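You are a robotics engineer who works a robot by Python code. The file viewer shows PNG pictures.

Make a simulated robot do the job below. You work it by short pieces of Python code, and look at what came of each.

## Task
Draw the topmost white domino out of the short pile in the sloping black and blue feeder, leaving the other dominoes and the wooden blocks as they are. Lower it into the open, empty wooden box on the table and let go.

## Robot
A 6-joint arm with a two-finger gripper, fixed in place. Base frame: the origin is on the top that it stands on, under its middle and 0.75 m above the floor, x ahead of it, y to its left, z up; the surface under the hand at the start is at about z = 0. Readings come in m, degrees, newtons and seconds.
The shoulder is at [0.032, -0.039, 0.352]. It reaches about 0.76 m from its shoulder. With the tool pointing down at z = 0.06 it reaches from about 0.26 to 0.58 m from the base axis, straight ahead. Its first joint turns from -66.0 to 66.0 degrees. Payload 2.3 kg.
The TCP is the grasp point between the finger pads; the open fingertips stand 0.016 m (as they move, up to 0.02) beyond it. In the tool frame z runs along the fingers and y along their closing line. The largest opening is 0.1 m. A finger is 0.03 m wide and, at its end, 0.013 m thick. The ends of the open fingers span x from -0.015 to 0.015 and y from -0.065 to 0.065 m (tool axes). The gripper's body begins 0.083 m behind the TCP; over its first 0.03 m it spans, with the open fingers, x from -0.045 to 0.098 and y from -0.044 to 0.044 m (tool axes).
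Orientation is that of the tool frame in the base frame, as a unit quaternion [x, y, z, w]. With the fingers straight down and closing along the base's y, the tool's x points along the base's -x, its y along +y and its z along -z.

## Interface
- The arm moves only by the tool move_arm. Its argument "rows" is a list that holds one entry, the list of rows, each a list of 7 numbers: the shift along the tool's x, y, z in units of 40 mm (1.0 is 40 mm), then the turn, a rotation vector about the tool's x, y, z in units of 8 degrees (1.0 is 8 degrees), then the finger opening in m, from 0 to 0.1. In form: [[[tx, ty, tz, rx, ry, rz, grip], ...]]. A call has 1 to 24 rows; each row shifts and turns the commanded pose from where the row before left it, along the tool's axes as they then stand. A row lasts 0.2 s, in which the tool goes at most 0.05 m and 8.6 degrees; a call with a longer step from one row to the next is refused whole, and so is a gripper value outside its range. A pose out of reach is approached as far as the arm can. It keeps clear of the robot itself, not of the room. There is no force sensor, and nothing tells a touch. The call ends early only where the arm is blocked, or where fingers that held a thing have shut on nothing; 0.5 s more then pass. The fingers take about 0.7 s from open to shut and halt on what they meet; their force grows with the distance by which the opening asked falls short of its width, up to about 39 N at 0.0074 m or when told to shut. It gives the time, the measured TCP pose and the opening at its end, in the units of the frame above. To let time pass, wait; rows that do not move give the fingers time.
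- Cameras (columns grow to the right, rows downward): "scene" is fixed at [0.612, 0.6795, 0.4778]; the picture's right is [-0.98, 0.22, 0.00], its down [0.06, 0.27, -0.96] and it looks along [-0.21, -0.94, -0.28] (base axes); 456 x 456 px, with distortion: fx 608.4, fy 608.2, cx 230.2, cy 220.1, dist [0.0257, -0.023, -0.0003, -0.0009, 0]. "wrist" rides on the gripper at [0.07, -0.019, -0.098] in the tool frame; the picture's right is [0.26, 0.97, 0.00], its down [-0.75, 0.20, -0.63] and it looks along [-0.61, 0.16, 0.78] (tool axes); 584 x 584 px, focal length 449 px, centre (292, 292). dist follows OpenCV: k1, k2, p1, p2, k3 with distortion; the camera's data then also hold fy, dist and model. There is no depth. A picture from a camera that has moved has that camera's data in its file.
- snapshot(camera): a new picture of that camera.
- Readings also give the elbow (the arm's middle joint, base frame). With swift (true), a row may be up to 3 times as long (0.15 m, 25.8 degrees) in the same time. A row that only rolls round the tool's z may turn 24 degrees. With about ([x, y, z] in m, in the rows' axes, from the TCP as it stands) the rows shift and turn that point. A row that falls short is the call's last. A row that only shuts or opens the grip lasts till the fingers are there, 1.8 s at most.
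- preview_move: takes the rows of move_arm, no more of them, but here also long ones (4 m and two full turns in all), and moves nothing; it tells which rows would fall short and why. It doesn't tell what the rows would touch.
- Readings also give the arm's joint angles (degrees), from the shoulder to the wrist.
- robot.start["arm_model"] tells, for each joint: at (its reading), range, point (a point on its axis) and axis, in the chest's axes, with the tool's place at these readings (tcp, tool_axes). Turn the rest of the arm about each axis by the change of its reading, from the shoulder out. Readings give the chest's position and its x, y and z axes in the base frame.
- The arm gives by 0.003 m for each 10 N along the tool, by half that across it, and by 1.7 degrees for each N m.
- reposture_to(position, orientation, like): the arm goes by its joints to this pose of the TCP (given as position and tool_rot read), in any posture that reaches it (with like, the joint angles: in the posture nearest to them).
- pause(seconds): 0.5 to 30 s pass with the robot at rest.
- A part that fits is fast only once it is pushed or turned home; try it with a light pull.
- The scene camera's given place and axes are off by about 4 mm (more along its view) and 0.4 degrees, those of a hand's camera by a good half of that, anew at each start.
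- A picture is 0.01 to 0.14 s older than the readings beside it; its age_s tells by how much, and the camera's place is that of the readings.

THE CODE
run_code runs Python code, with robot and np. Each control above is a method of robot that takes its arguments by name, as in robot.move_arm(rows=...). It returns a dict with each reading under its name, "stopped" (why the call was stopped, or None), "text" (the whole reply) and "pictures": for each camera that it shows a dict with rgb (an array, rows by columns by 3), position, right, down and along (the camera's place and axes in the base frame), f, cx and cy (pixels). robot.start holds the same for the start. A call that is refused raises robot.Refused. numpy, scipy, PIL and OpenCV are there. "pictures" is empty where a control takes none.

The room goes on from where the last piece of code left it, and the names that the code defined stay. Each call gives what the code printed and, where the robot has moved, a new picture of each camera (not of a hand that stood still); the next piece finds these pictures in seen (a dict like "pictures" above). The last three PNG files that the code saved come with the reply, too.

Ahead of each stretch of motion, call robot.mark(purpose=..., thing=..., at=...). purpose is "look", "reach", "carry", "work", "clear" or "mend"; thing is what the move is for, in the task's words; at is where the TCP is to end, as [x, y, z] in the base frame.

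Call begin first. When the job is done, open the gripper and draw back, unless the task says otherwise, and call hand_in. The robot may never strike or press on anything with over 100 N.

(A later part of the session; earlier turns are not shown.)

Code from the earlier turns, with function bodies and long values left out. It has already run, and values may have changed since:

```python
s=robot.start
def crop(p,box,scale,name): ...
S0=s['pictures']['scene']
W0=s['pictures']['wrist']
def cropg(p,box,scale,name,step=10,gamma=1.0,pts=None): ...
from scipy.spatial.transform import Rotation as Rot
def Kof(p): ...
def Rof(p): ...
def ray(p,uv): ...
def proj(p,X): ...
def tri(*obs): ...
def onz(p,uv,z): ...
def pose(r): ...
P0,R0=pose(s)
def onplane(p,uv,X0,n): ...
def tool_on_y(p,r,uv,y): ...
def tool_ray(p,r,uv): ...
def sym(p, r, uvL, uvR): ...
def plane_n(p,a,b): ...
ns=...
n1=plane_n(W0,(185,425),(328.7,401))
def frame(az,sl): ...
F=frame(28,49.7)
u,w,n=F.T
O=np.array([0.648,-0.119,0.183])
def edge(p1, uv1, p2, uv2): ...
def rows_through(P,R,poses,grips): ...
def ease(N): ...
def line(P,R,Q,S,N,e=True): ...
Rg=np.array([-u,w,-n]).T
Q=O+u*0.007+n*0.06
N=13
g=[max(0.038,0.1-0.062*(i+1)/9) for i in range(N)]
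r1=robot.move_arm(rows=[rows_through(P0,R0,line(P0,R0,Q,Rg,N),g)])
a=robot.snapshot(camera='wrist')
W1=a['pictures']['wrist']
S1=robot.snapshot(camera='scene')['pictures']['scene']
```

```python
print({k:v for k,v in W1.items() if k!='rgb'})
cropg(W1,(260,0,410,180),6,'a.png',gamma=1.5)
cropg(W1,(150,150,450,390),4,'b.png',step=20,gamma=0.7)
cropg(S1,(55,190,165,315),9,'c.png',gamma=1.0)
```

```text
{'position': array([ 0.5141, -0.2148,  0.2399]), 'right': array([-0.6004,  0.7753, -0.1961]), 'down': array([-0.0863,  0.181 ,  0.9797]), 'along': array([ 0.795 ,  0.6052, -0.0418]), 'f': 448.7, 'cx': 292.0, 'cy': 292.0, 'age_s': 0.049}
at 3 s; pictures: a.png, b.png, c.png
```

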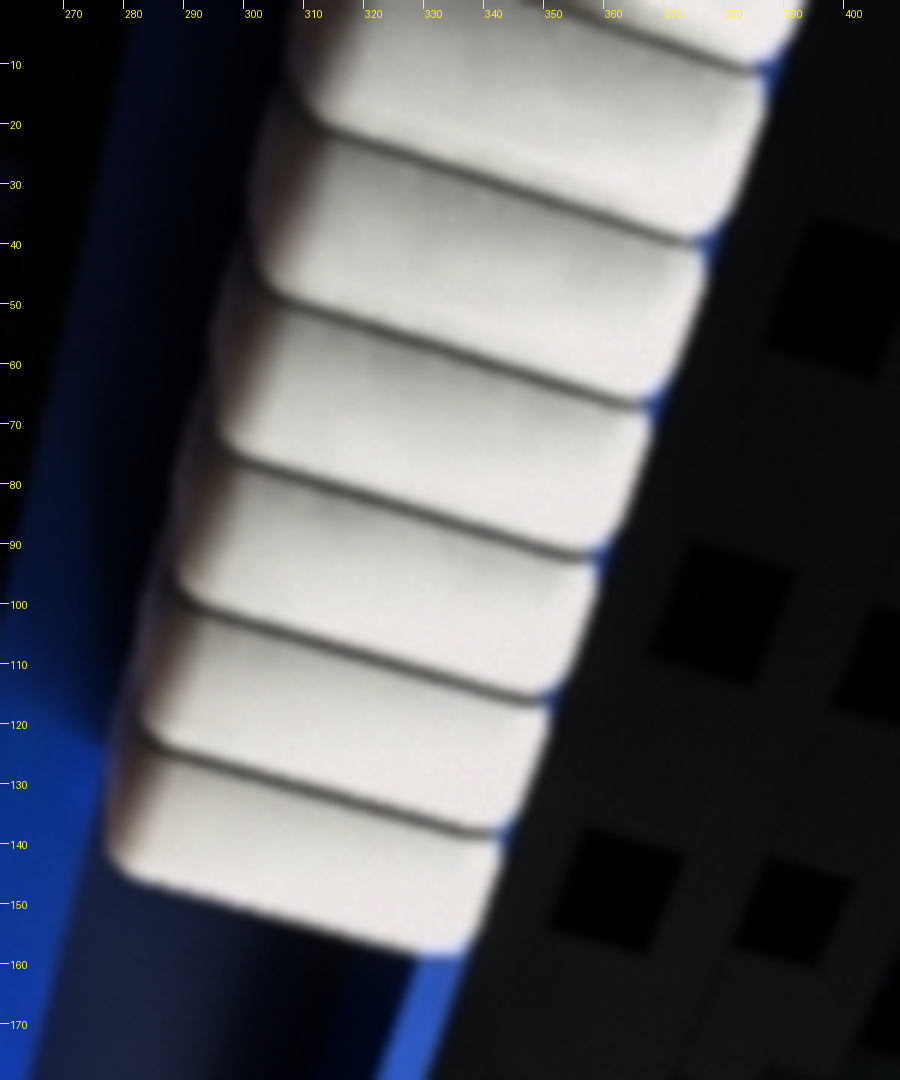

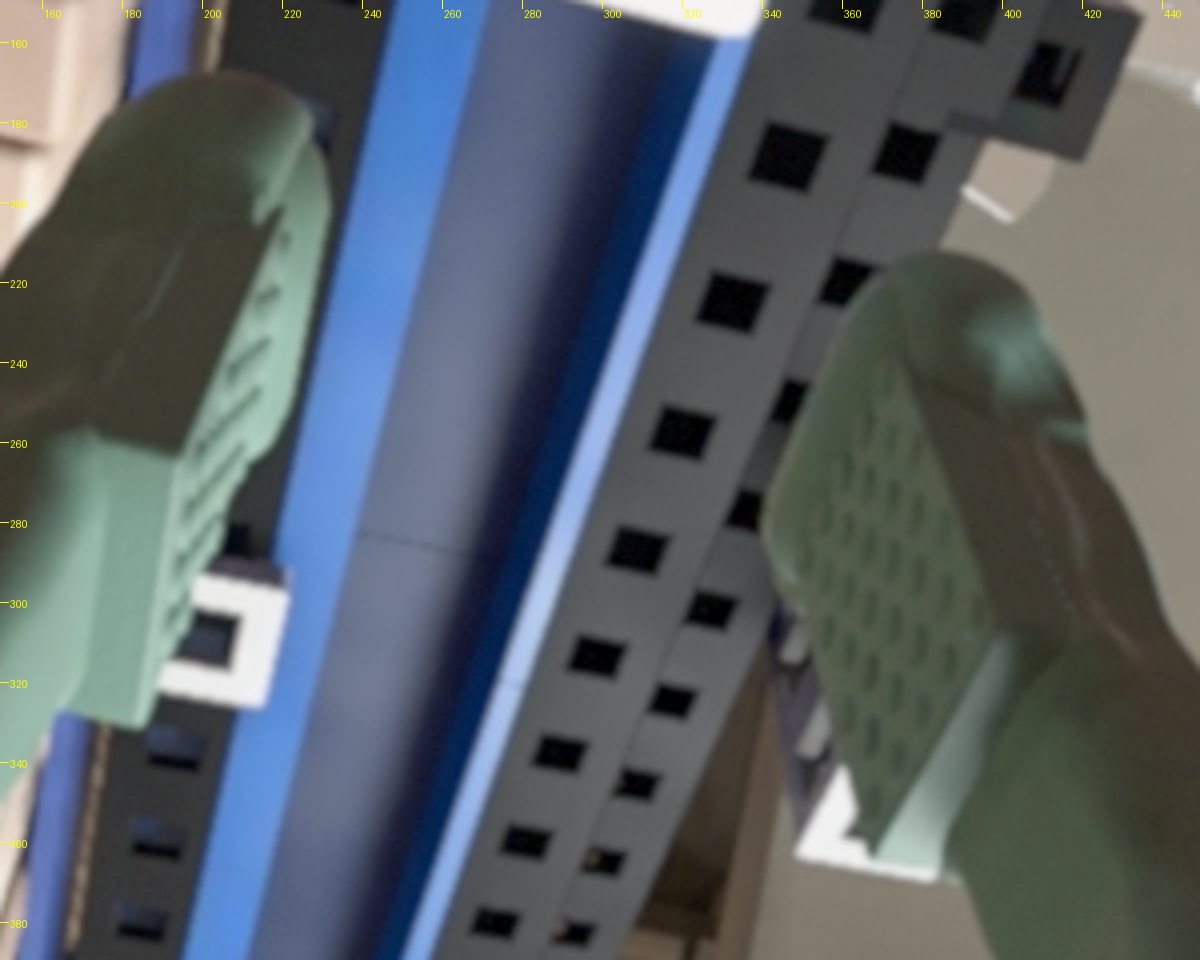

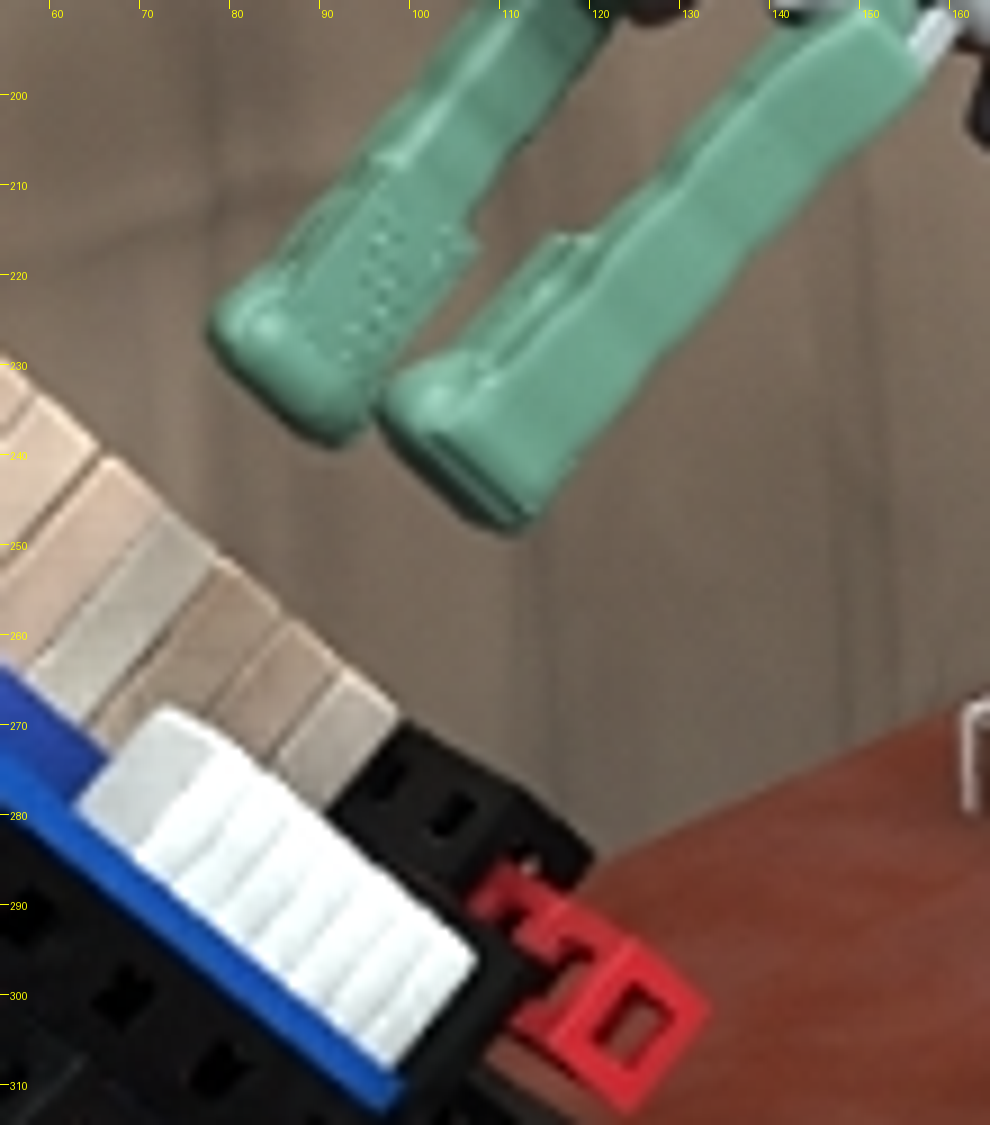

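```python
print('dom top mid',tri((W0,(322.7,462.8)),(W1,(306,153))))
print('seam1 mid',tri((W0,(322,455.3)),(W1,(313,131.5))))
print('seam5 mid',tri((W0,(318,428.3)),(W1,(343,31))))
print('grey mid corner',tri((W0,(321.2,536.3)),(W1,(221,296.5))),tri((W0,(323,556.7)),(W1,(215.2,326))))
for uv in [(400,48),(380,102),(362,148),(346.3,188),(332.5,224.5),(319.7,257),(308.3,286.5),(298,313),(289,337.3),(280.3,359.5),(273,379.7)]:
    print(uv,F.T@(onplane(W1,uv,O-n*0.025,n)-O))
for uv in [(345,457),(347,474),(349.7,489.5),(355,523),(357.5,540),(360.3,558),(363,575.5)]:
    print(uv,F.T@(onplane(W0,uv,O-n*0.025,n)-O))
print(sym(W1,r1,(194,263),(399.5,307.5)),sym(W1,r1,(185,330.5),(367.5,364)))
cropg(W1,(130,270,330,584),3,'a.png',step=20,gamma=0.6)
cropg(W1,(330,200,440,380),6,'b.png',gamma=0.6)
cropg(W1,(150,160,250,340),6,'c.png',gamma=0.6)
```

```text
dom top mid (array([ 0.65  , -0.1174,  0.18  ]), [0.0004, 0.0004])
seam1 mid (array([ 0.6449, -0.1197,  0.1733]), [0.0007, 0.0007])
seam5 mid (array([ 0.6274, -0.1289,  0.1466]), [0.0007, 0.0007])
grey mid corner (array([ 0.7199, -0.1014,  0.2392]), [0.0012, 0.0012]) (array([ 0.7351, -0.0941,  0.2562]), [0.0001, 0.0001])
(400, 48) [-0.0398  0.0256 -0.025 ]
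(380, 102) [-0.02    0.0257 -0.025 ]
(362, 148) [-0.0006  0.0253 -0.025 ]
(346.3, 188) [ 0.0185  0.025  -0.025 ]
(332.5, 224.5) [ 0.038   0.0248 -0.025 ]
(319.7, 257) [ 0.0574  0.0244 -0.025 ]
(308.3, 286.5) [ 0.0769  0.0242 -0.025 ]
(298, 313) [ 0.0963  0.0238 -0.025 ]
(289, 337.3) [ 0.1157  0.0238 -0.025 ]
(280.3, 359.5) [ 0.1353  0.0235 -0.025 ]
(273, 379.7) [ 0.1546  0.0235 -0.025 ]
(345, 457) [-0.0011  0.028  -0.025 ]
(347, 474) [ 0.0199  0.0271 -0.025 ]
(349.7, 489.5) [ 0.039   0.0274 -0.025 ]
(355, 523) [ 0.0792  0.0273 -0.025 ]
(357.5, 540) [ 0.0992  0.027  -0.025 ]
(360.3, 558) [ 0.1201  0.027  -0.025 ]
(363, 575.5) [ 0.1402  0.0268 -0.025 ]
(array([ 0.0002,  0.0274, -0.008 ]), np.float64(0.00012415318315605917)) (array([-0.0225,  0.0269, -0.0088]), np.float64(9.103144260260241e-05))
at 3 s; pictures: a.png, b.png, c.png
```

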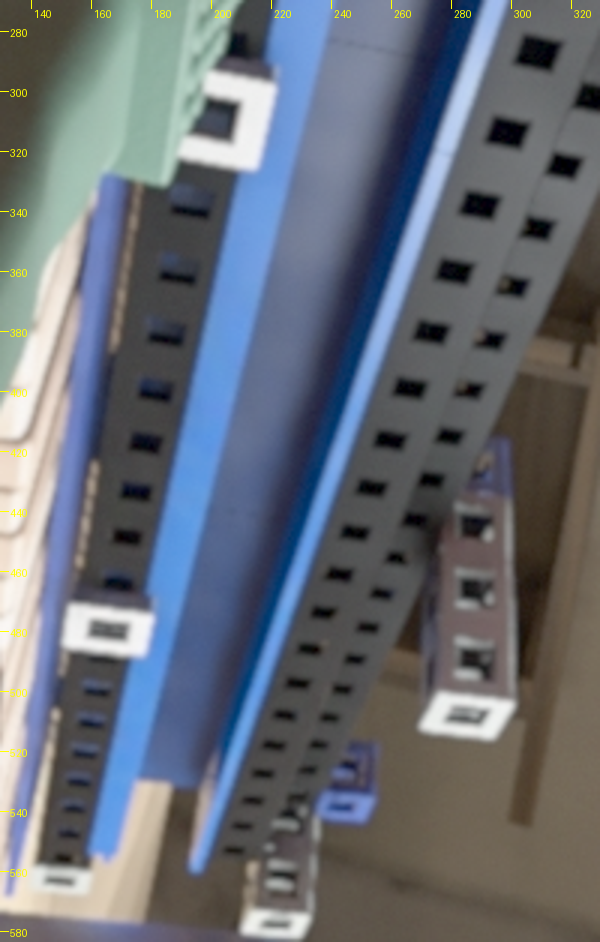

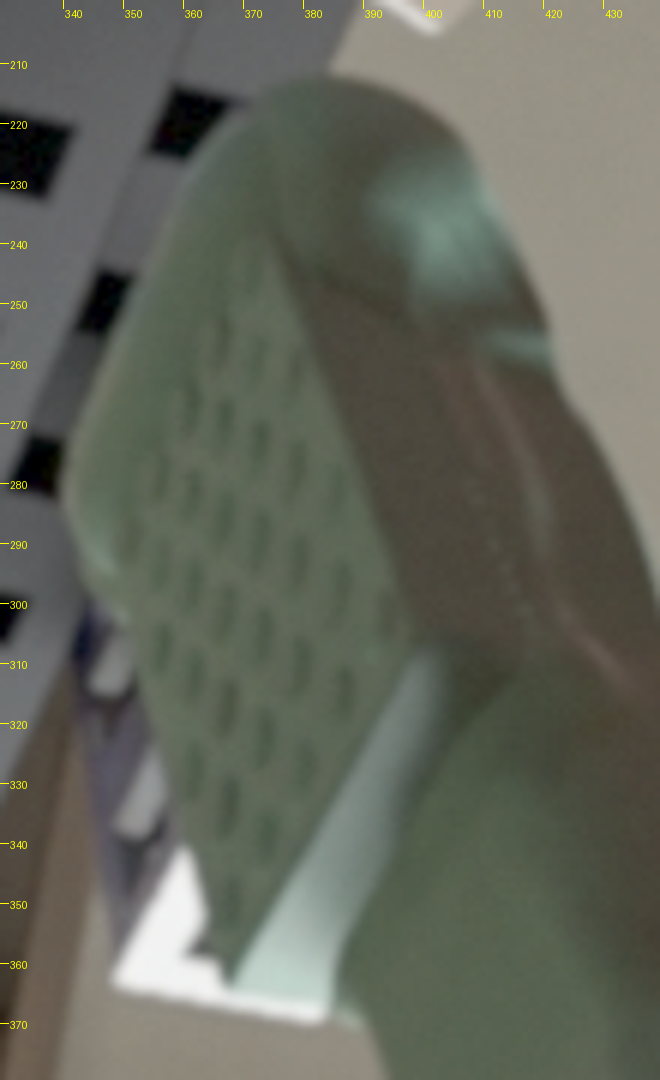

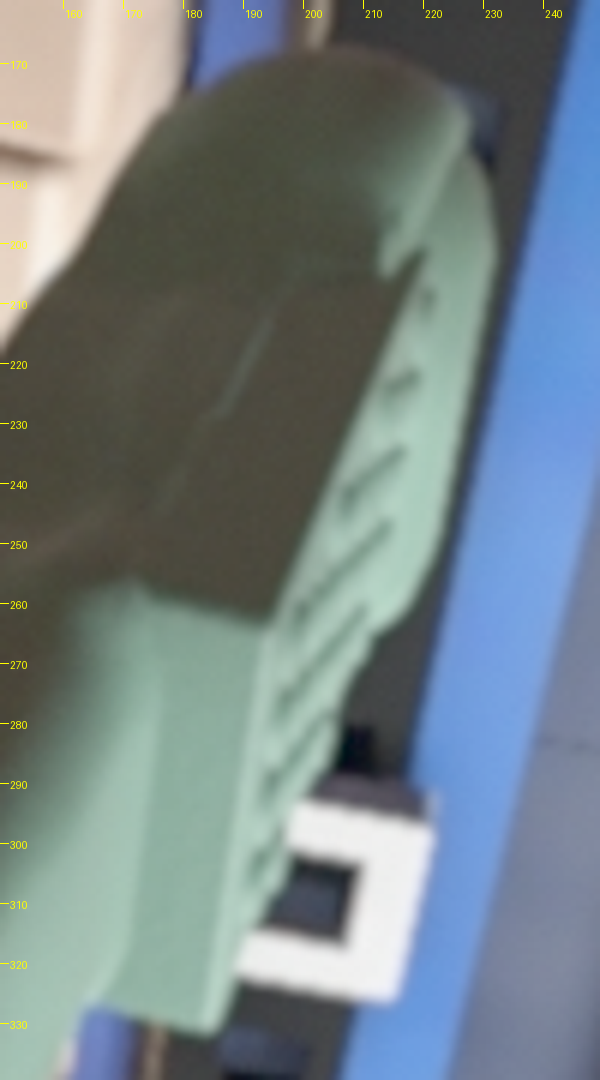

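```python
from scipy.optimize import least_squares
from scipy import ndimage as ndi
def dark_centroid(p,uv,r):
    g=p['rgb'].astype(float).mean(2);x,y=int(round(uv[0])),int(round(uv[1]))
    a=g[y-r:y+r+1,x-r-3:x+r+4];lo=a[r-1:r+2,r+2:r+5].mean();hi=np.percentile(a,70)
    lab,_=ndi.label(a<(lo+hi)/2);m=lab==lab[r,r+3];c=ndi.center_of_mass(m);return (x-r-3+c[1],y-r+c[0])
h1=[(400,48),(380,102),(362,148),(346.3,188),(332.5,224.5),(319.7,257),(308.3,286.5),(298,313),(289,337.3),(280.3,359.5),(273,379.7),(266,398.5),(259.5,416),(253.3,432),(247.7,447),(242.5,461),(237.5,473.5)]
h1c=[dark_centroid(W1,q,max(6,20-i)) for i,q in enumerate(h1)]
print(np.round(h1c,1).tolist())
stands={0:pose(s),1:pose(r1)}
pics={'W0':(W0,0),'W1':(W1,1),'S':(S0,None)}
par={}
def addp(k,v,sig): par[k]=(np.atleast_1d(np.array(v,float)),np.broadcast_to(np.array(sig,float),np.atleast_1d(v).shape))
addp('wt',[0,0,0],0.0023);addp('wr',[0,0,0],np.radians(.25));addp('st',[0,0,0],[.004,.006,.004]);addp('sr',[0,0,0],np.radians(.4))
for k in stands: addp(f'pt{k}',[0,0,0],0.0005);addp(f'pr{k}',[0,0,0],np.radians(.1))
addp('O',O,0.02);addp('ang',[28,49.7],5);addp('t',0.0084,0.002);addp('wd',0.024,0.003);addp('hole',[0,0.026,-0.025],0.02);addp('pitch',0.02,0.0003)
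addp('hx',0.0105,0.003);addp('pad0',[0.041,-0.02],0.01);addp('pad1',[0.023,-0.02],0.01)
obs=[]
def tp(x,k):
    P,R=stands[k];return P+x[f'pt{k}'],R@Rot.from_rotvec(x[f'pr{k}']).as_matrix()
def cam(x,name):
    p,k=pics[name];q=dict(p)
    if k is None:
        Rc_=Rot.from_rotvec(x['sr']).as_matrix()@Rof(p).T;q['position']=p['position']+x['st']
    else:
        P,R=stands[k];ct=R.T@(p['position']-P)+x['wt'];cr=Rot.from_rotvec(x['wr']).as_matrix()@R.T@Rof(p).T
        P,R=tp(x,k);q['position']=P+R@ct;Rc_=R@cr;q['cx']=p['cx']-.5;q['cy']=p['cy']-.5
    q['right'],q['down'],q['along']=Rc_.T;return q
def fe(x,c): return x['O']+frame(*x['ang'])@np.array(c,float)
def padpt(k,sx,sy,pk=None):
    def f(x):
        P,R=tp(x,k);y,z=x[f'pad{k if pk is None else pk}'];return P+R@np.array([sx*x['hx'][0],sy*y,z])
    return f
for nm,k,sx,sy,uv,sg in [('W0',0,1,-1,(102,243),1),('W0',0,1,1,(475,322),1),('W0',0,-1,-1,(103,317.5),1),('W0',0,-1,1,(436.5,378),1),
 ('W1',1,1,-1,(194.5,263.5),1),('W1',1,1,1,(399,307),1),('W1',1,-1,-1,(185.7,331.3),1),('W1',1,-1,1,(367.5,364),1),
 ('S',0,-1,-1,(324.5,80),.7),('S',0,1,-1,(336.5,80),.7),('S',1,1,-1,(108,216.8),.7),('S',1,-1,-1,(97.5,208.2),.7),('S',1,-1,1,(116,215.5),.7)]:
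    obs.append((nm,padpt(k,sx,sy),uv,sg))
def holept(i): return lambda x: fe(x,x['hole']+np.array([i*x['pitch'][0],0,0]))
for i,uv in enumerate(h1c): obs.append(('W1',holept(i-2),uv,.6))
for i,uv in [(0,(345,457)),(1,(347,474)),(2,(349.7,489.5)),(4,(355,523)),(5,(357.5,540)),(6,(360.3,558)),(7,(363,575.5))]: obs.append(('W0',holept(i),uv,.8))
def dompt(i,sw,dn=0): return lambda x: fe(x,[-i*x['t'][0],sw*x['wd'][0]/2,dn])
# seam ends (sharp-corner equivalents)
for i,L,Rr in [(0,(277.5,145.5),(336.5,160.5)),(1,(282.5,123),(344,139.5)),(2,(288,99.3),(351.5,117)),(3,(295,74.5),(359.7,93.5)),(4,(302,47.7),(368.5,68)),(5,(309.5,19.5),(378,41))]:
    obs.append(('W1',dompt(i,-1),L,1.2));obs.append(('W1',dompt(i,1),Rr,1))
for i,L,Rr in [(0,(313,464),(332.5,461.7)),(1,(312,456.5),(331.7,454.3)),(2,(311,449.8),(330.7,447.5)),(3,(310,443),(329.7,440.5)),(4,(309.3,436.2),(328.8,433.8)),(5,(308.5,429.5),(328,427.2)),(6,(307.5,422.8),(327,420.5))]:
    obs.append(('W0',dompt(i,-1),L,.8));obs.append(('W0',dompt(i,1),Rr,.8))
obs+= [('S',dompt(0,1),(80,271.3),1),('S',dompt(0,-1),(72,267.3),1),('S',dompt(7,1),(107.7,295.3),1)]
free={'r1':[('S',(124.5,293.5)),('W0',(339.5,408.5))],'r2':[('S',(133.5,301.5)),('W0',(337.5,390.3))],'r3':[('S',(110.5,285)),('W0',(305,412.5))],
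'g1':[('S',(52.3,245.7)),('W0',(397.5,532.5))],'g2':[('S',(41,236)),('W0',(400,551))],'g3':[('S',(34,232)),('W0',(381.7,552.5)),('W1',(348,363.5))],
'm1':[('W0',(321.2,536.3)),('W1',(221.7,296.7)),('S',(13.5,233.5))],'m2':[('W0',(323,556.7)),('W1',(215.5,326.3))],
'b1':[('S',(311,306.3)),('W0',(328.5,115))],'b2':[('S',(351.3,305)),('W0',(364.5,39))],'b3':[('S',(384.3,358.3)),('W0',(525.5,123.5))],'b4':[('S',(336,360.5)),('W0',(480,184.5))]}
for k,o in free.items():
    addp(k,tri(*[(pics[a][0],b) for a,b in o])[0],0.1)
    for a,b in o: obs.append((a,(lambda k:lambda x:x[k])(k),b,.7))
def solve():
    keys=list(par);v0=np.concatenate([par[k][0] for k in keys]);sg=np.concatenate([par[k][1] for k in keys])
    def un(v):
        x={};i=0
        for k in keys: m=len(par[k][0]);x[k]=v[i:i+m];i+=m
        return x
    def res(z):
        x=un(v0+z*sg);C={k:cam(x,k) for k in pics}
        return np.concatenate([z]+[(proj(C[a],f(x))[0]-uv)/s_ for a,f,uv,s_ in obs])
    r=least_squares(res,np.zeros(len(v0)),loss='soft_l1',f_scale=2)
    sd=np.sqrt(np.diag(np.linalg.inv(r.jac.T@r.jac)))*sg
    return un(v0+r.x*sg),un(sd),r.fun[len(v0):].reshape(-1,2)
X,SD,RES=solve()
for k in X: print(k,X[k],SD[k])
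print(np.sqrt((RES**2).mean()),[(obs[i][0],obs[i][2],RES[i].round(1)) for i in np.where(np.abs(RES).max(1)>1.8)[0]])
P,R=tp(X,1);print('O in tool',R.T@(X['O']-P));print(R.T@frame(*X['ang']))
```

```text
[[400.0, 49.1], [379.9, 101.8], [362.2, 148.0], [346.4, 188.7], [332.5, 225.2], [320.0, 257.8], [308.9, 287.3], [298.6, 313.8], [289.3, 338.0], [280.8, 360.1], [273.2, 380.4], [266.0, 399.0], [259.6, 416.4], [253.4, 432.3], [247.6, 447.1], [242.6, 461.2], [237.3, 473.7]]
wt [ 0.0016  0.0022 -0.0001] [0.0008 0.0003 0.0017]
wr [0.0016 0.0012 0.0027] [0.0025 0.0027 0.0019]
st [-0.0014 -0.0071 -0.0015] [0.0029 0.0036 0.0026]
sr [ 0.0095 -0.0046  0.0002] [0.0034 0.0031 0.0031]
pt0 [-0.0001  0.0001  0.0001] [0.0005 0.0005 0.0005]
pr0 [-0.0001  0.0002 -0.0002] [0.0017 0.0016 0.0015]
pt1 [ 0.0001 -0.     -0.0001] [0.0005 0.0005 0.0005]
pr1 [ 0.     -0.     -0.0001] [0.0017 0.0017 0.0016]
O [ 0.6488 -0.1157  0.1786] [0.0016 0.0011 0.0016]
ang [26.9151 49.7015] [0.2303 0.2302]
t [0.0084] [0.0001]
wd [0.0238] [0.0003]
hole [ 0.0017  0.027  -0.0273] [0.0004 0.0003 0.0012]
pitch [0.0202] [0.0001]
hx [0.0106] [0.0002]
pad0 [ 0.044  -0.0191] [0.0005 0.0018]
pad1 [ 0.0238 -0.0193] [0.0003 0.0018]
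r1 [ 0.5868 -0.1112  0.1395] [0.0016 0.0013 0.0019]
r2 [ 0.5742 -0.1171  0.1229] [0.0017 0.0014 0.002 ]
r3 [ 0.6054 -0.1504  0.1388] [0.0017 0.0013 0.002 ]
g1 [ 0.6677 -0.0188  0.2458] [0.0016 0.0015 0.0015]
g2 [ 0.6789 -0.0132  0.261 ] [0.0016 0.0015 0.0014]
g3 [ 0.688  -0.0323  0.2609] [0.0015 0.0014 0.0013]
m1 [ 0.7198 -0.1001  0.2384] [0.0017 0.0012 0.0013]
m2 [ 0.7348 -0.0923  0.2552] [0.0024 0.0014 0.0013]
b1 [ 0.2756 -0.2193  0.0399] [0.0013 0.0012 0.0029]
b2 [ 0.2058 -0.2089  0.0397] [0.0013 0.0012 0.003 ]
b3 [ 0.2337 -0.0309  0.0406] [0.0013 0.0015 0.0027]
b4 [ 0.3028 -0.0407  0.0403] [0.0013 0.0015 0.0026]
0.6096264373422152 [('W0', (436.5, 378), array([-1.9, -0.4])), ('W1', (194.5, 263.5), array([ 2.8, -0.6])), ('W1', (399, 307), array([ 2.4, -1.1]))]
O in tool [0.008  0.0038 0.0669]
[[-0.9999 -0.0108  0.0015]
 [-0.0107  0.9998  0.0148]
 [-0.0016  0.0148 -0.9999]]
at 3 s; pictures: none, as the robot has not moved
```

```python
O=X['O'];F=frame(*X['ang']);u,w,n=F.T
Sc,W0c,W1c=cam(X,'S'),cam(X,'W0'),cam(X,'W1')
print('wood near top',edge(Sc,(66,241.5),W1c,(166,138)),edge(Sc,(66,241.5),W0c,(281,472)))
print('near blue',edge(Sc,(80,293.5),W1c,(309,230)))
print('wood blue',edge(Sc,(55,263.5),W1c,(197,160)))
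print('dom top',edge(Sc,(93,283.5),W1c,(355,108)))
P,R=tp(X,1)
for uv,x0 in [((440,305),.008),((422,262),.009),((410,232),.012),((150,213),.008),((130,252),.008),((165,193),.012),((375,238),.0106),((221,200),.0106),((373,218),.012),((227.5,180),.012)]:
    print(uv,R.T@(onplane(W1c,uv,P+R[:,0]*x0,R[:,0])-P))
for uv in [(77.3,225.5),(80,230.5),(85,235),(91,239.3),(95,237.5),(96.5,234)]:
    print('S',uv,R.T@(onplane(Sc,uv,P-R[:,1]*0.025,R[:,1])-P))
```

```text
wood near top [-0.0481  0.0239] [-0.0501  0.0241]
near blue [ 0.0153 -0.0214]
wood blue [-0.0405 -0.009 ]
dom top [ 0.012  -0.0003]
(440, 305) [ 0.008  0.037 -0.012]
(422, 262) [0.009  0.0358 0.0052]
(410, 232) [0.012  0.033  0.0154]
(150, 213) [ 0.008  -0.0385  0.0005]
(130, 252) [ 0.008  -0.0386 -0.0169]
(165, 193) [ 0.012  -0.0362  0.0049]
(375, 238) [0.0106 0.0217 0.0096]
(221, 200) [ 0.0106 -0.0224  0.0106]
(373, 218) [0.012  0.0219 0.0186]
(227.5, 180) [ 0.012  -0.022   0.0203]
S (77.3, 225.5) [-0.0169 -0.025   0.0183]
S (80, 230.5) [-0.0087 -0.025   0.0208]
S (85, 235) [ 0.0019 -0.025   0.0207]
S (91, 239.3) [ 0.0136 -0.025   0.0195]
S (95, 237.5) [ 0.0167 -0.025   0.0139]
S (96.5, 234) [ 0.015  -0.025   0.0088]
at 3 s; pictures: none, as the robot has not moved
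```

```python
Rg=np.array([-u,w,-n]).T
P,R=tp(X,1)
robot.mark(purpose='reach',thing='topmost white domino',at=[float(x) for x in O+u*0.0064+n*0.003])
poses=[(O+u*0.0067-w*0.001+n*0.054,Rg),(O+u*0.0064+n*0.038,Rg),(O+u*0.0064+n*0.024,Rg),(O+u*0.0064+n*0.015,Rg)]
r2=robot.move_arm(rows=[rows_through(P,R,poses,[0.032]*4)])
print(r2['text'],poses[-1][0])
W2=robot.snapshot(camera='wrist')['pictures']['wrist']
S2=robot.snapshot(camera='scene')['pictures']['scene']
cropg(W2,(160,90,440,380),4,'a.png',step=20,gamma=0.8)
cropg(S2,(45,220,135,315),11,'b.png')
```

```text
time: 4.4
position: [0.6461, -0.1192, 0.193]
tool_rot: [-0.212, 0.882, 0.099, 0.408]
gripper_width: 0.0321
joint angles: [21.1, 64.1, 0.0, 63.4, 70.1, 37.2, -101.5]
elbow: [0.3063, -0.1186, 0.4618]
joints allow a turn about the tool's z of: [270.0, -70.0]
chest position: [0.0006, -0.0007, 0.3526]
chest axes: [[1.0, 0.0, 0.0], [0.0, 1.0, 0.0], [0.0, 0.0, 1.0]] [ 0.6423 -0.119   0.1932]
at 4 s; pictures: scene, wrist, a.png, b.png
```

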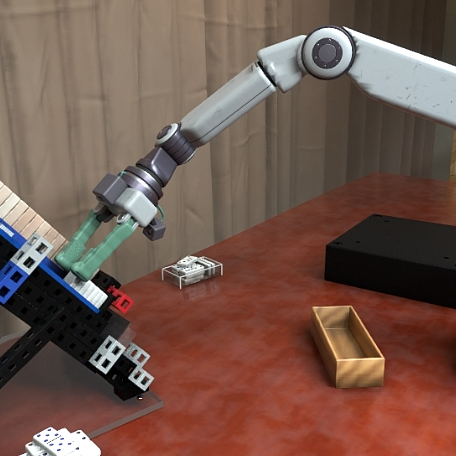

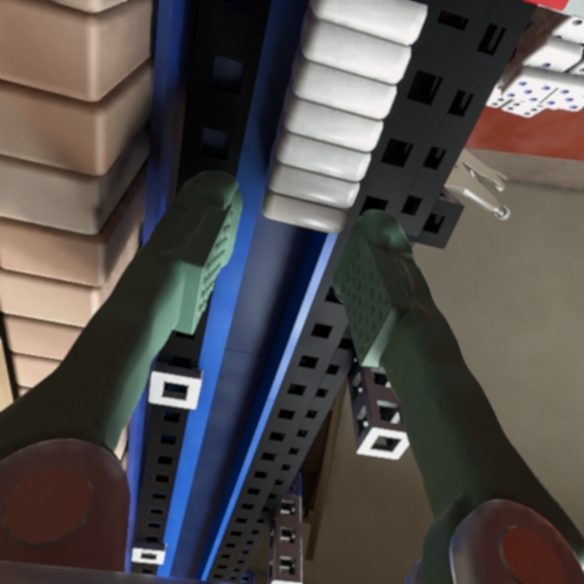

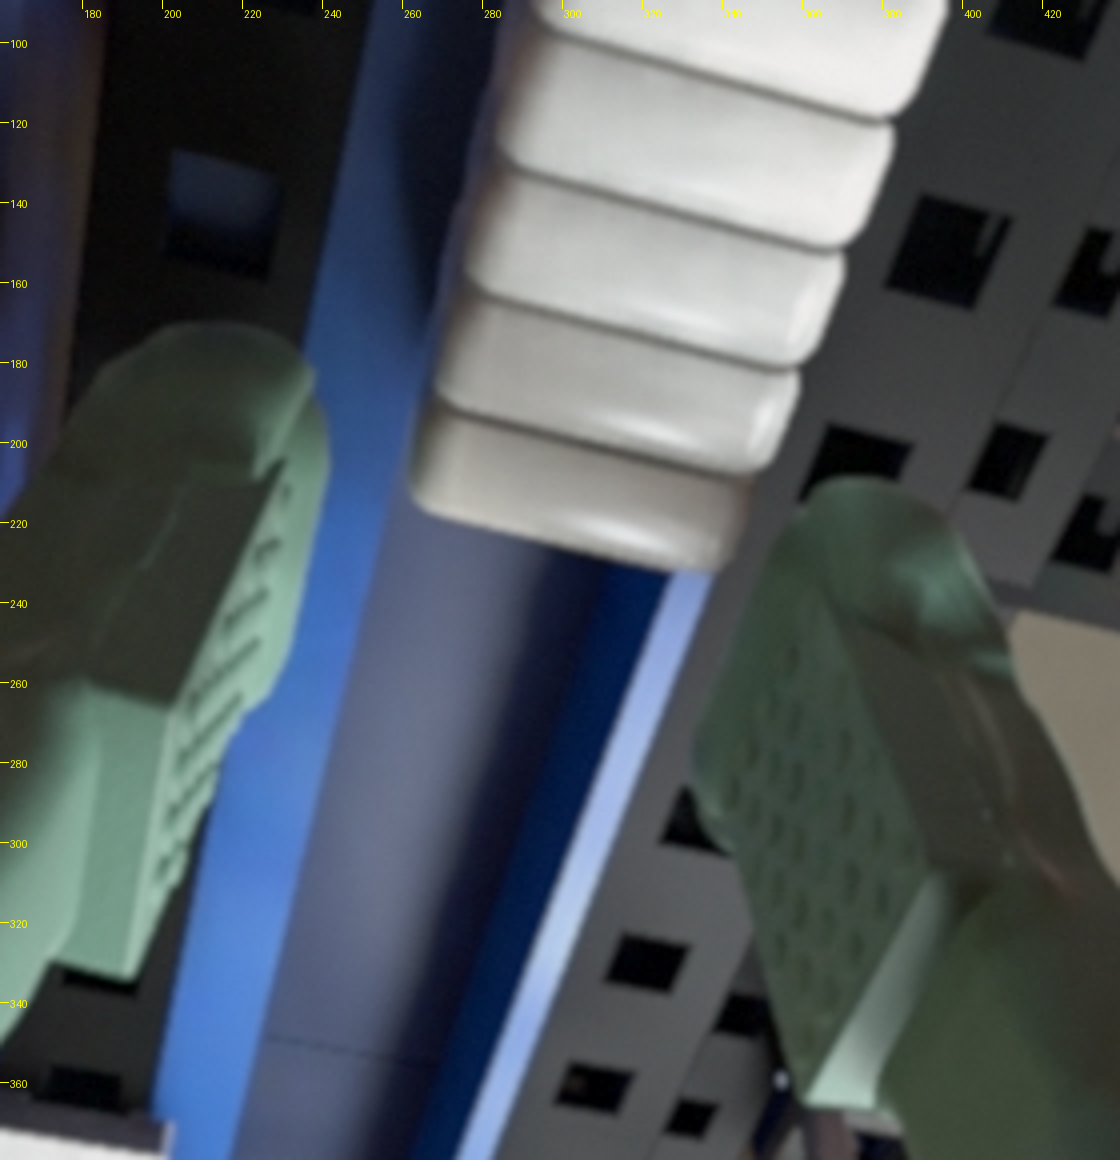

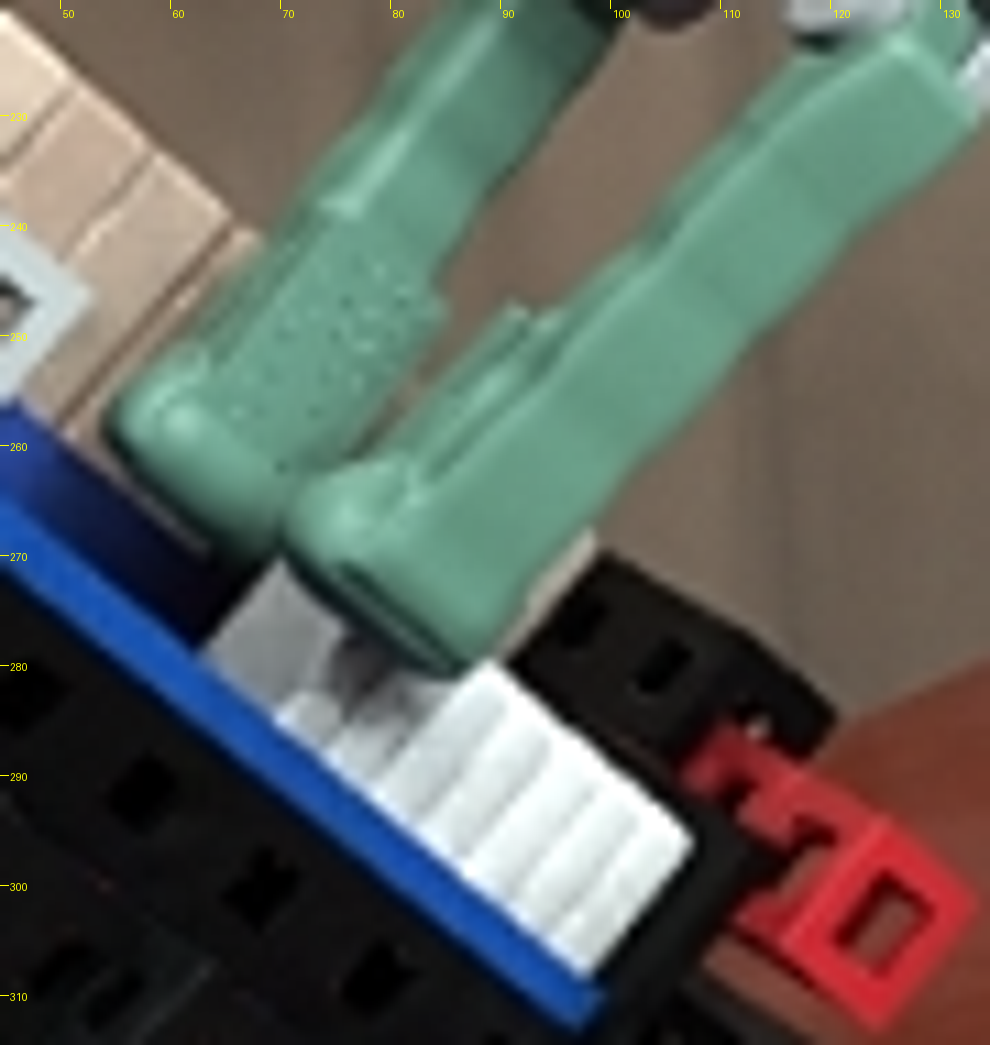

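```python
stands[2]=pose(r2);pics['W2']=(W2,2)
for k in stands: addp(f'pt{k}',[0,0,0],0.0015);addp(f'pr{k}',[0,0,0],np.radians(.2))
addp('pad2',[0.021,-0.02],0.01)
h2=[(423,89),(396.5,152),None,None,None,(321,330),(307.7,361),(296.5,389),(286.5,413.5),(278,435),(270.5,455),(263.5,473),(257,489)]
for i,q in enumerate(h2):
    if q is None: continue
    c=dark_centroid(W2,q,max(7,22-2*i)) if i>1 else q
    print(i-2,np.round(c,1),end=' ')
    if i>0: obs.append(('W2',holept(i-2),c,.6 if i>1 else 1))
for i,L,Rr in [(0,(262,217),(340.5,235)),(1,(268,189.5),(351.5,209)),(2,(275,160.3),(362.5,183.3)),(3,(283,129),(374.5,153.5)),(4,(292,95),(387,122))]:
    obs.append(('W2',dompt(i,-1),L,1.5));obs.append(('W2',dompt(i,1),Rr,1.2))
for nm,k,sx,sy,uv,sg in [('W2',2,1,-1,(203,266.5),1.5),('W2',2,1,1,(392,307),1.5),('W2',2,-1,-1,(193,334.5),1.5),('W2',2,-1,1,(360.5,365),1.5),
 ('S',2,1,-1,(85.3,247.5),.7),('S',2,-1,-1,(74.7,239),.7),('S',2,-1,1,(91,246.5),.7)]:
    obs.append((nm,padpt(k,sx,sy),uv,sg))
obs+=[('W2',lambda x:x['m1'],(201,379),1.5),('W2',lambda x:x['m2'],(195.5,409),1.5),('W2',lambda x:x['g3'],(356.5,454),1.5)]
X,SD,RES=solve()
print()
for k in ['wt','wr','pt0','pt1','pt2','O','ang','t','wd','hole','pitch','hx','pad0','pad1','pad2','b1','b2','b3','b4']: print(k,X[k],SD[k])
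print(np.sqrt((RES**2).mean()),[(obs[i][0],obs[i][2],RES[i].round(1)) for i in np.where(np.abs(RES).max(1)>1.8)[0]])
P,R=tp(X,2);print('O in tool',R.T@(X['O']-P));print(R.T@frame(*X['ang']))
O=X['O'];F=frame(*X['ang']);u,w,n=F.T
Sc,W2c=cam(X,'S'),cam(X,'W2')
print('near blue',edge(Sc,(80,293.5),W2c,(315,275)))
pts=[P+R@np.array([x,y,z]) for x in(0.0106,0.015) for y in np.linspace(-.026,.026,9) for z in (0.014,)]
cropg(W2,(170,150,430,290),4,'a.png',step=20,gamma=0.6,pts=proj(W2c,np.array(pts)))
```

```text
-2 [423  89] -1 [396.5 152. ] 3 [321.  330.4] 4 [307.9 361.6] 5 [296.2 389.2] 6 [285.7 413.9] 7 [276.4 436.2] 8 [267.8 456.3] 9 [260.  474.3] 10 [253.1 491. ] 
wt [0.0008 0.0019 0.0002] [0.0007 0.0004 0.0018]
wr [-0.0004  0.0016  0.0017] [0.0027 0.0032 0.0024]
pt0 [-0.0005  0.0003  0.0005] [0.0014 0.0013 0.0013]
pt1 [-0.0001  0.0003 -0.0001] [0.001 0.001 0.001]
pt2 [ 0.0009 -0.0004 -0.0001] [0.0011 0.001  0.001 ]
O [ 0.6494 -0.1148  0.1788] [0.0017 0.0013 0.0018]
ang [26.9601 49.6933] [0.2767 0.2505]
t [0.0084] [0.0001]
wd [0.0239] [0.0002]
hole [ 0.0018  0.027  -0.0272] [0.0004 0.0003 0.0009]
pitch [0.0202] [0.0001]
hx [0.0105] [0.0001]
pad0 [ 0.0436 -0.0196] [0.0004 0.0019]
pad1 [ 0.0237 -0.0197] [0.0003 0.0019]
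pad2 [ 0.0216 -0.0202] [0.0005 0.0019]
b1 [ 0.2759 -0.2185  0.0402] [0.0017 0.0015 0.003 ]
b2 [ 0.206  -0.208   0.0399] [0.0018 0.0016 0.0031]
b3 [ 0.2339 -0.0297  0.0406] [0.0017 0.0018 0.0028]
b4 [ 0.303  -0.0395  0.0404] [0.0017 0.0017 0.0027]
0.8879803479414587 [('W1', (194.5, 263.5), array([ 3.8, -0.8])), ('W1', (399, 307), array([ 4.2, -1.1])), ('W1', (367.5, 364), array([2.7, 1.1])), ('S', (97.5, 208.2), array([ 2.2, -0.3])), ('W2', (203, 266.5), array([-3.2,  0.7])), ('W2', (392, 307), array([-5.5, -0.5])), ('W2', (193, 334.5), array([-4.,  0.])), ('W2', (360.5, 365), array([-5. ,  0.1])), ('S', (91, 246.5), array([-2.5, -0.4]))]
O in tool [0.0079 0.0032 0.0125]
[[-1.     -0.0003  0.0018]
 [-0.0003  1.      0.003 ]
 [-0.0018  0.003  -1.    ]]
near blue [ 0.0142 -0.0211]
at 4 s; pictures: a.png
```

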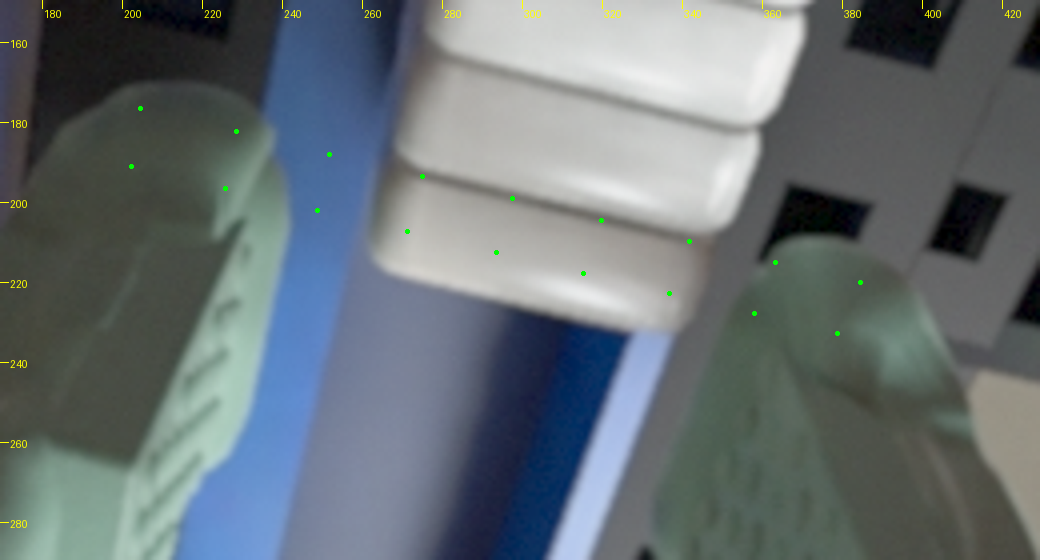

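```python
for p,r in((W0,s),(W1,r1),(W2,r2),(seen['wrist'],r2)):
    P,R=pose(r);print(R.T@(p['position']-P),np.degrees(Rot.from_matrix(R.T@Rof(p).T).as_rotvec()))
a=robot.snapshot(camera='wrist');print({k:v for k,v in a.items() if k!='pictures'})
print(r1['pictures'].keys())
P,R=pose(s);CT=R.T@(W0['position']-P);CR=Rot.from_matrix(R.T@Rof(W0).T).as_matrix()
def pose_from_pic(p):
    R=Rot.from_matrix(Rof(p).T).as_matrix()@CR.T;return p['position']-R@CT,R
for k,p in((1,W1),(2,W2)): stands[k]=pose_from_pic(p);print(stands[k][0])
X,SD,RES=solve()
for k in ['wt','wr','pt0','pt1','pt2','O','ang','t','wd','hole','pitch','hx','pad0','pad1','pad2','b1','b2','b3','b4']: print(k,X[k],SD[k])
print(np.sqrt((RES**2).mean()),[(obs[i][0],obs[i][2],RES[i].round(1)) for i in np.where(np.abs(RES).max(1)>1.8)[0]])
P,R=tp(X,2);print('O in tool',R.T@(X['O']-P));print(R.T@frame(*X['ang']))
O=X['O'];F=frame(*X['ang']);u,w,n=F.T
Sc,W2c=cam(X,'S'),cam(X,'W2')
print('near blue',edge(Sc,(80,293.5),W2c,(315,275)))
pts=[P+R@np.array([x,y,z]) for x in(0.0106,0.015) for y in np.linspace(-.026,.026,9) for z in (0.014,)]
cropg(W2,(170,150,430,290),4,'a.png',step=20,gamma=0.6,pts=proj(W2c,np.array(pts)))
```

```text
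[ 0.0699 -0.0201 -0.0996] [-33.138  -25.5533  71.9942]
[ 0.0685 -0.0205 -0.0987] [-33.071  -25.4471  71.9219]
[ 0.0701 -0.0188 -0.0998] [-33.1521 -25.3609  71.8822]
[ 0.0701 -0.0188 -0.0998] [-33.1521 -25.3609  71.8822]
{'stopped': None, 'text': 'taken', 'taken': ''}
dict_keys([])
[ 0.6116 -0.1402  0.2284]
[ 0.645  -0.1179  0.1928]
wt [ 0.0003  0.002  -0.0001] [0.0007 0.0004 0.0018]
wr [0.0001 0.0015 0.0019] [0.0026 0.0032 0.0023]
pt0 [-0.0004  0.0003  0.0005] [0.0014 0.0013 0.0013]
pt1 [-0.0004  0.0003 -0.    ] [0.001 0.001 0.001]
pt2 [ 0.001  -0.0003 -0.0001] [0.0011 0.001  0.001 ]
O [ 0.6491 -0.1148  0.1795] [0.0017 0.0013 0.0018]
ang [26.9657 49.6899] [0.271  0.2488]
t [0.0084] [0.0001]
wd [0.0239] [0.0002]
hole [ 0.0018  0.0269 -0.0272] [0.0004 0.0003 0.0009]
pitch [0.0202] [0.0001]
hx [0.0105] [0.0001]
pad0 [ 0.0433 -0.0204] [0.0004 0.0019]
pad1 [ 0.0238 -0.0202] [0.0003 0.0019]
pad2 [ 0.0219 -0.0209] [0.0003 0.0019]
b1 [ 0.2762 -0.2184  0.0414] [0.0017 0.0015 0.0029]
b2 [ 0.2064 -0.208   0.0411] [0.0017 0.0016 0.0031]
b3 [ 0.2343 -0.0299  0.0416] [0.0017 0.0018 0.0028]
b4 [ 0.3033 -0.0397  0.0413] [0.0017 0.0017 0.0027]
0.4747041921878286 []
O in tool [0.0072 0.0016 0.0119]
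[[-1.     -0.0031  0.0031]
 [-0.0031  1.      0.0051]
 [-0.0031  0.0051 -1.    ]]
near blue [ 0.0142 -0.0211]
at 4 s; pictures: a.png
```

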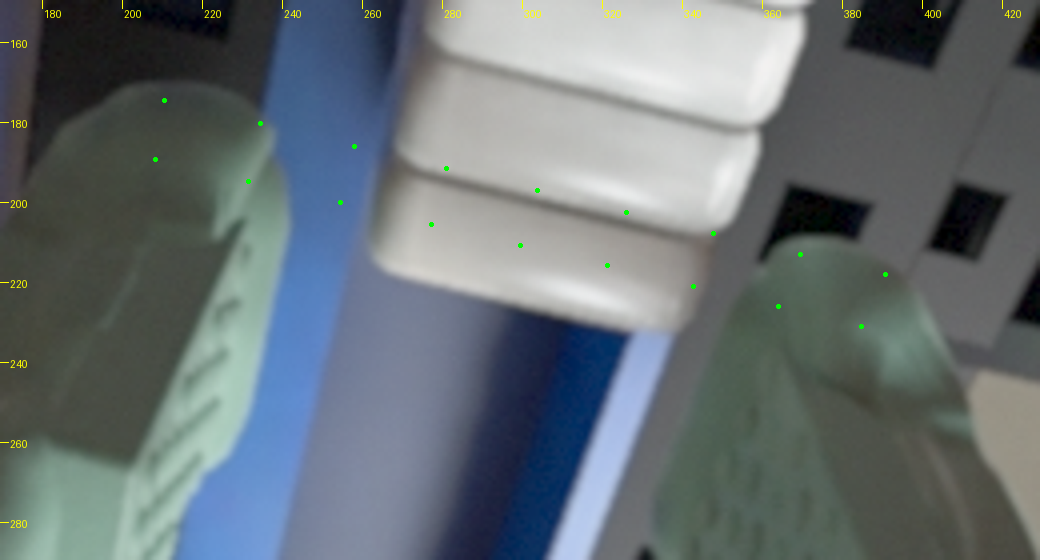

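```python
r3=robot.move_arm(rows=[[[0,0.0012/.04,0.005/.04,0,0,0,0.032],[0,0.0004/.04,0.0035/.04,0,0,0,0.032]]])
print(r3['text'])
W3=robot.snapshot(camera='wrist')['pictures']['wrist']
S3=robot.snapshot(camera='scene')['pictures']['scene']
# camera in the tool frame
Wt=dict(W2c);Wt['position']=R.T@(W2c['position']-P);Wt['right'],Wt['down'],Wt['along']=(R.T@Rof(W2c).T).T
pts=[np.array([0.0072+i*0.0084,y,0.0034]) for i in range(5) for y in (-.012,0,.012)]
cropg(W3,(170,100,430,300),4,'a.png',step=20,gamma=0.7,pts=proj(Wt,np.array(pts)))
cropg(S3,(40,225,130,315),11,'b.png',gamma=0.8)
```

```text
time: 5.1
position: [0.6522, -0.1148, 0.1889]
tool_rot: [-0.212, 0.882, 0.099, 0.408]
gripper_width: 0.0321
joint angles: [20.4, 65.3, 0.0, 61.6, 69.6, 36.9, -100.3]
elbow: [0.3101, -0.1127, 0.4533]
joints allow a turn about the tool's z of: [270.0, -70.0]
chest position: [0.0006, -0.0007, 0.3526]
chest axes: [[1.0, 0.0, 0.0], [0.0, 1.0, 0.0], [0.0, 0.0, 1.0]]
at 5 s; pictures: scene, wrist, a.png, b.png
```

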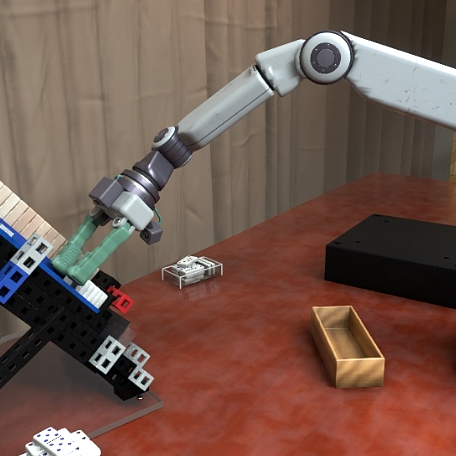

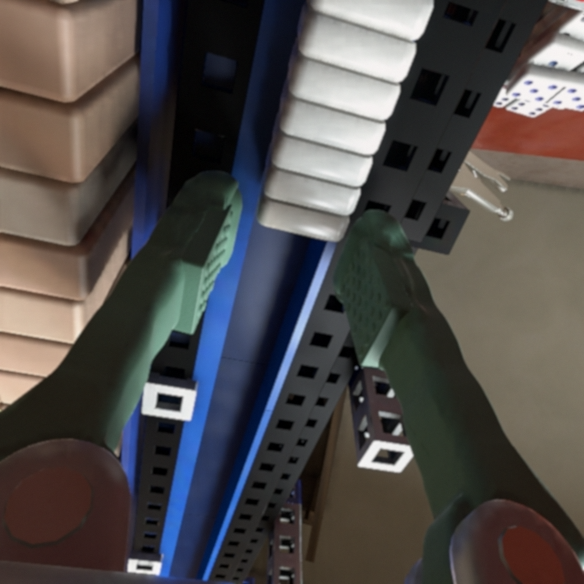

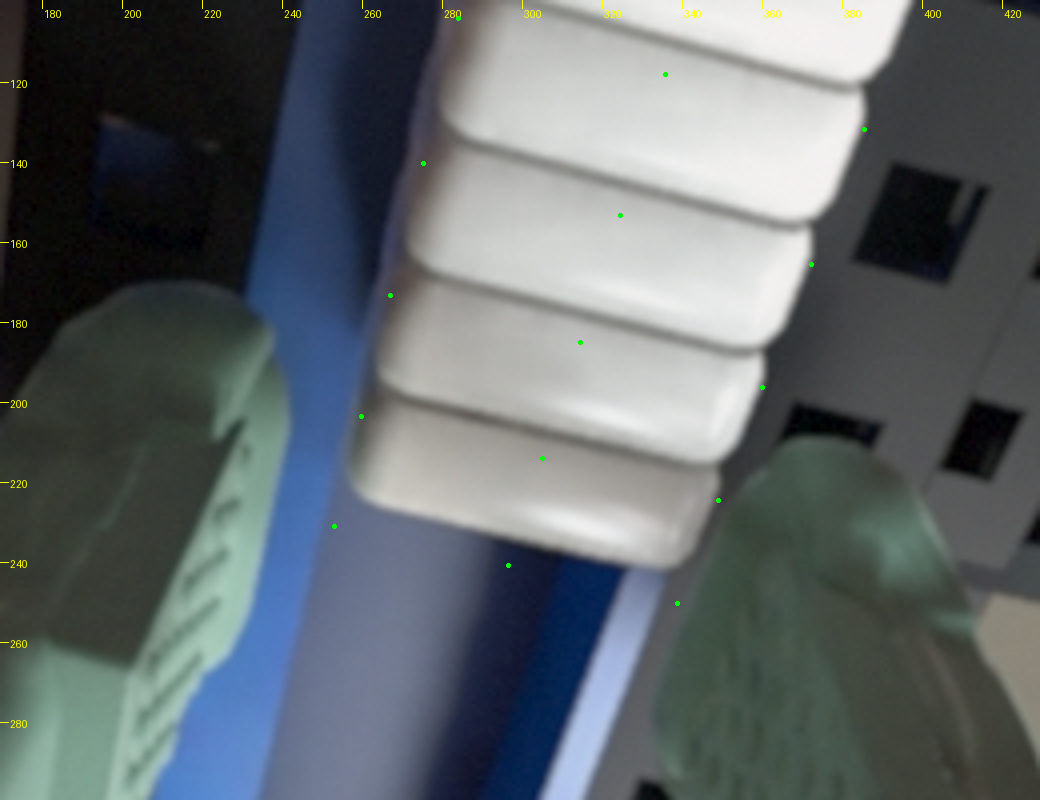

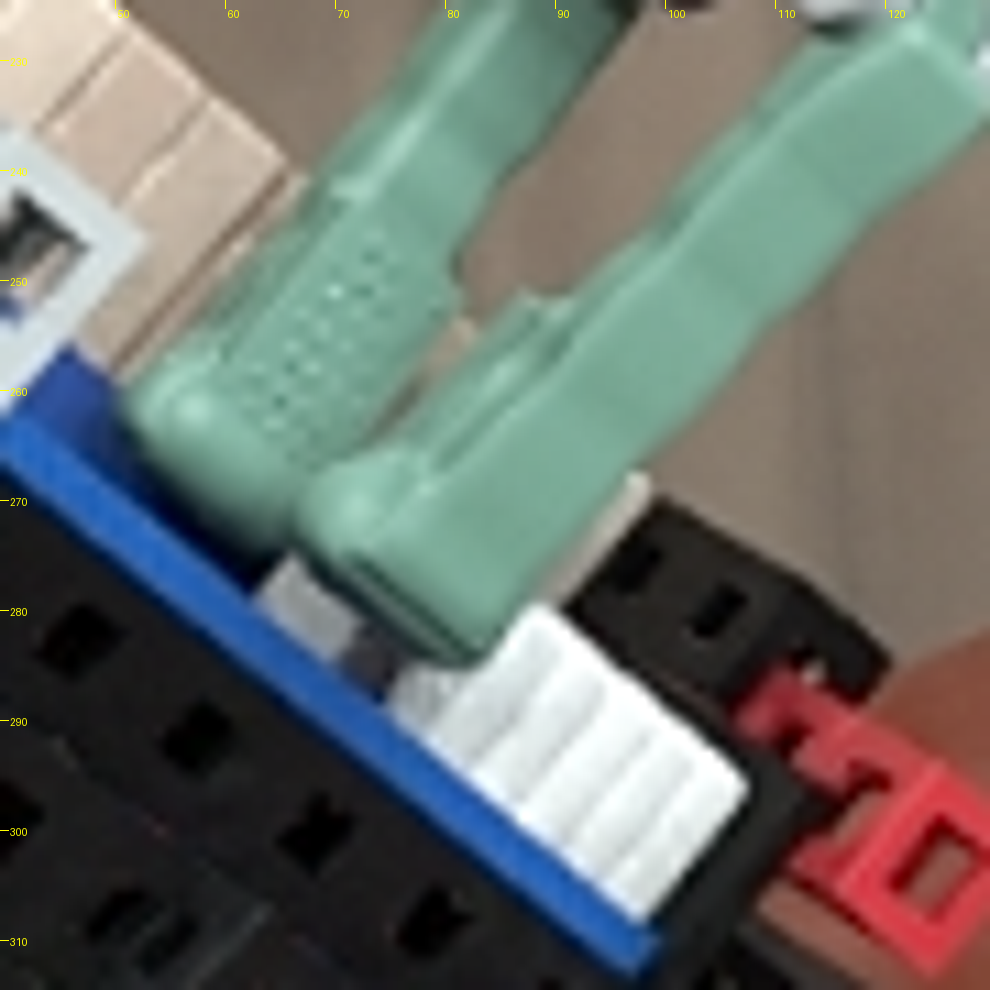

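```python
def fitpile(ends,holes=()):
    def res(v):
        Ft=Rot.from_rotvec(v[3:]).as_matrix()@np.diag([-1,1,-1]);out=[v[3:]/np.radians(.5)]
        for i,L,Rr in ends:
            for sw,uv in((-1,L),(1,Rr)):
                out.append(proj(Wt,v[:3]+Ft@np.array([-i*X['t'][0],sw*X['wd'][0]/2,0]))[0]-uv)
        for i,uv in holes: out.append((proj(Wt,v[:3]+Ft@(X['hole']+[i*X['pitch'][0],0,0]))[0]-uv)/.6)
        return np.concatenate(out)
    r=least_squares(res,[.007,0,.003,0,0,0]);return r.x[:3],np.degrees(r.x[3:]),np.sqrt((r.fun**2).mean())
hs=[(-1,(400,155))]+[(i+3,dark_centroid(W3,q,13-i)) for i,q in enumerate([(320.5,339),(307,371),(295,399),(284,424),(274.5,447)])]
print(hs)
print(fitpile([(0,(256.3,224.5),(340,243.5)),(1,(263,196.5),(350.5,217)),(2,(270.3,165.7),(362,189)),(3,(278.3,132.7),(374.3,158))],hs))
```

```text
[(-1, (400, 155)), (3, (np.float64(320.5276595744681), np.float64(339.7106382978723))), (4, (np.float64(307.048128342246), np.float64(371.3636363636364))), (5, (np.float64(295.0855263157895), np.float64(399.5263157894737))), (6, (np.float64(284.288), np.float64(424.392))), (7, (np.float64(274.7843137254902), np.float64(446.6862745098039)))]
(array([0.0087, 0.0002, 0.0045]), array([ 0.0518, -0.1458,  0.0464]), np.float64(0.3448146011774509))
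at 5 s; pictures: none, as the robot has not moved
```

```python
r4=robot.move_arm(rows=[[[0.0016/.04,0.0002/.04,0.001/.04,0,0,0,0.032],[0,0,0,0,0,0,0.028],[0,0,0,0,0,0,0.018]]])
print(r4['text'])
W4=robot.snapshot(camera='wrist')['pictures']['wrist']
S4=robot.snapshot(camera='scene')['pictures']['scene']
cropg(W4,(170,100,430,300),4,'a.png',step=20,gamma=0.7,pts=proj(Wt,np.array(pts)))
cropg(S4,(40,225,130,315),11,'b.png',gamma=0.8)
```

```text
time: 6.6
position: [0.6492, -0.1148, 0.186]
tool_rot: [-0.212, 0.882, 0.098, 0.409]
gripper_width: 0.0242
joint angles: [20.5, 65.4, 0.0, 62.4, 71.0, 36.5, -101.9]
elbow: [0.3069, -0.1166, 0.4532]
joints allow a turn about the tool's z of: [270.0, -70.0]
chest position: [0.0006, -0.0007, 0.3526]
chest axes: [[1.0, 0.0, 0.0], [0.0, 1.0, 0.0], [0.0, 0.0, 1.0]]
at 7 s; pictures: scene, wrist, a.png, b.png
```

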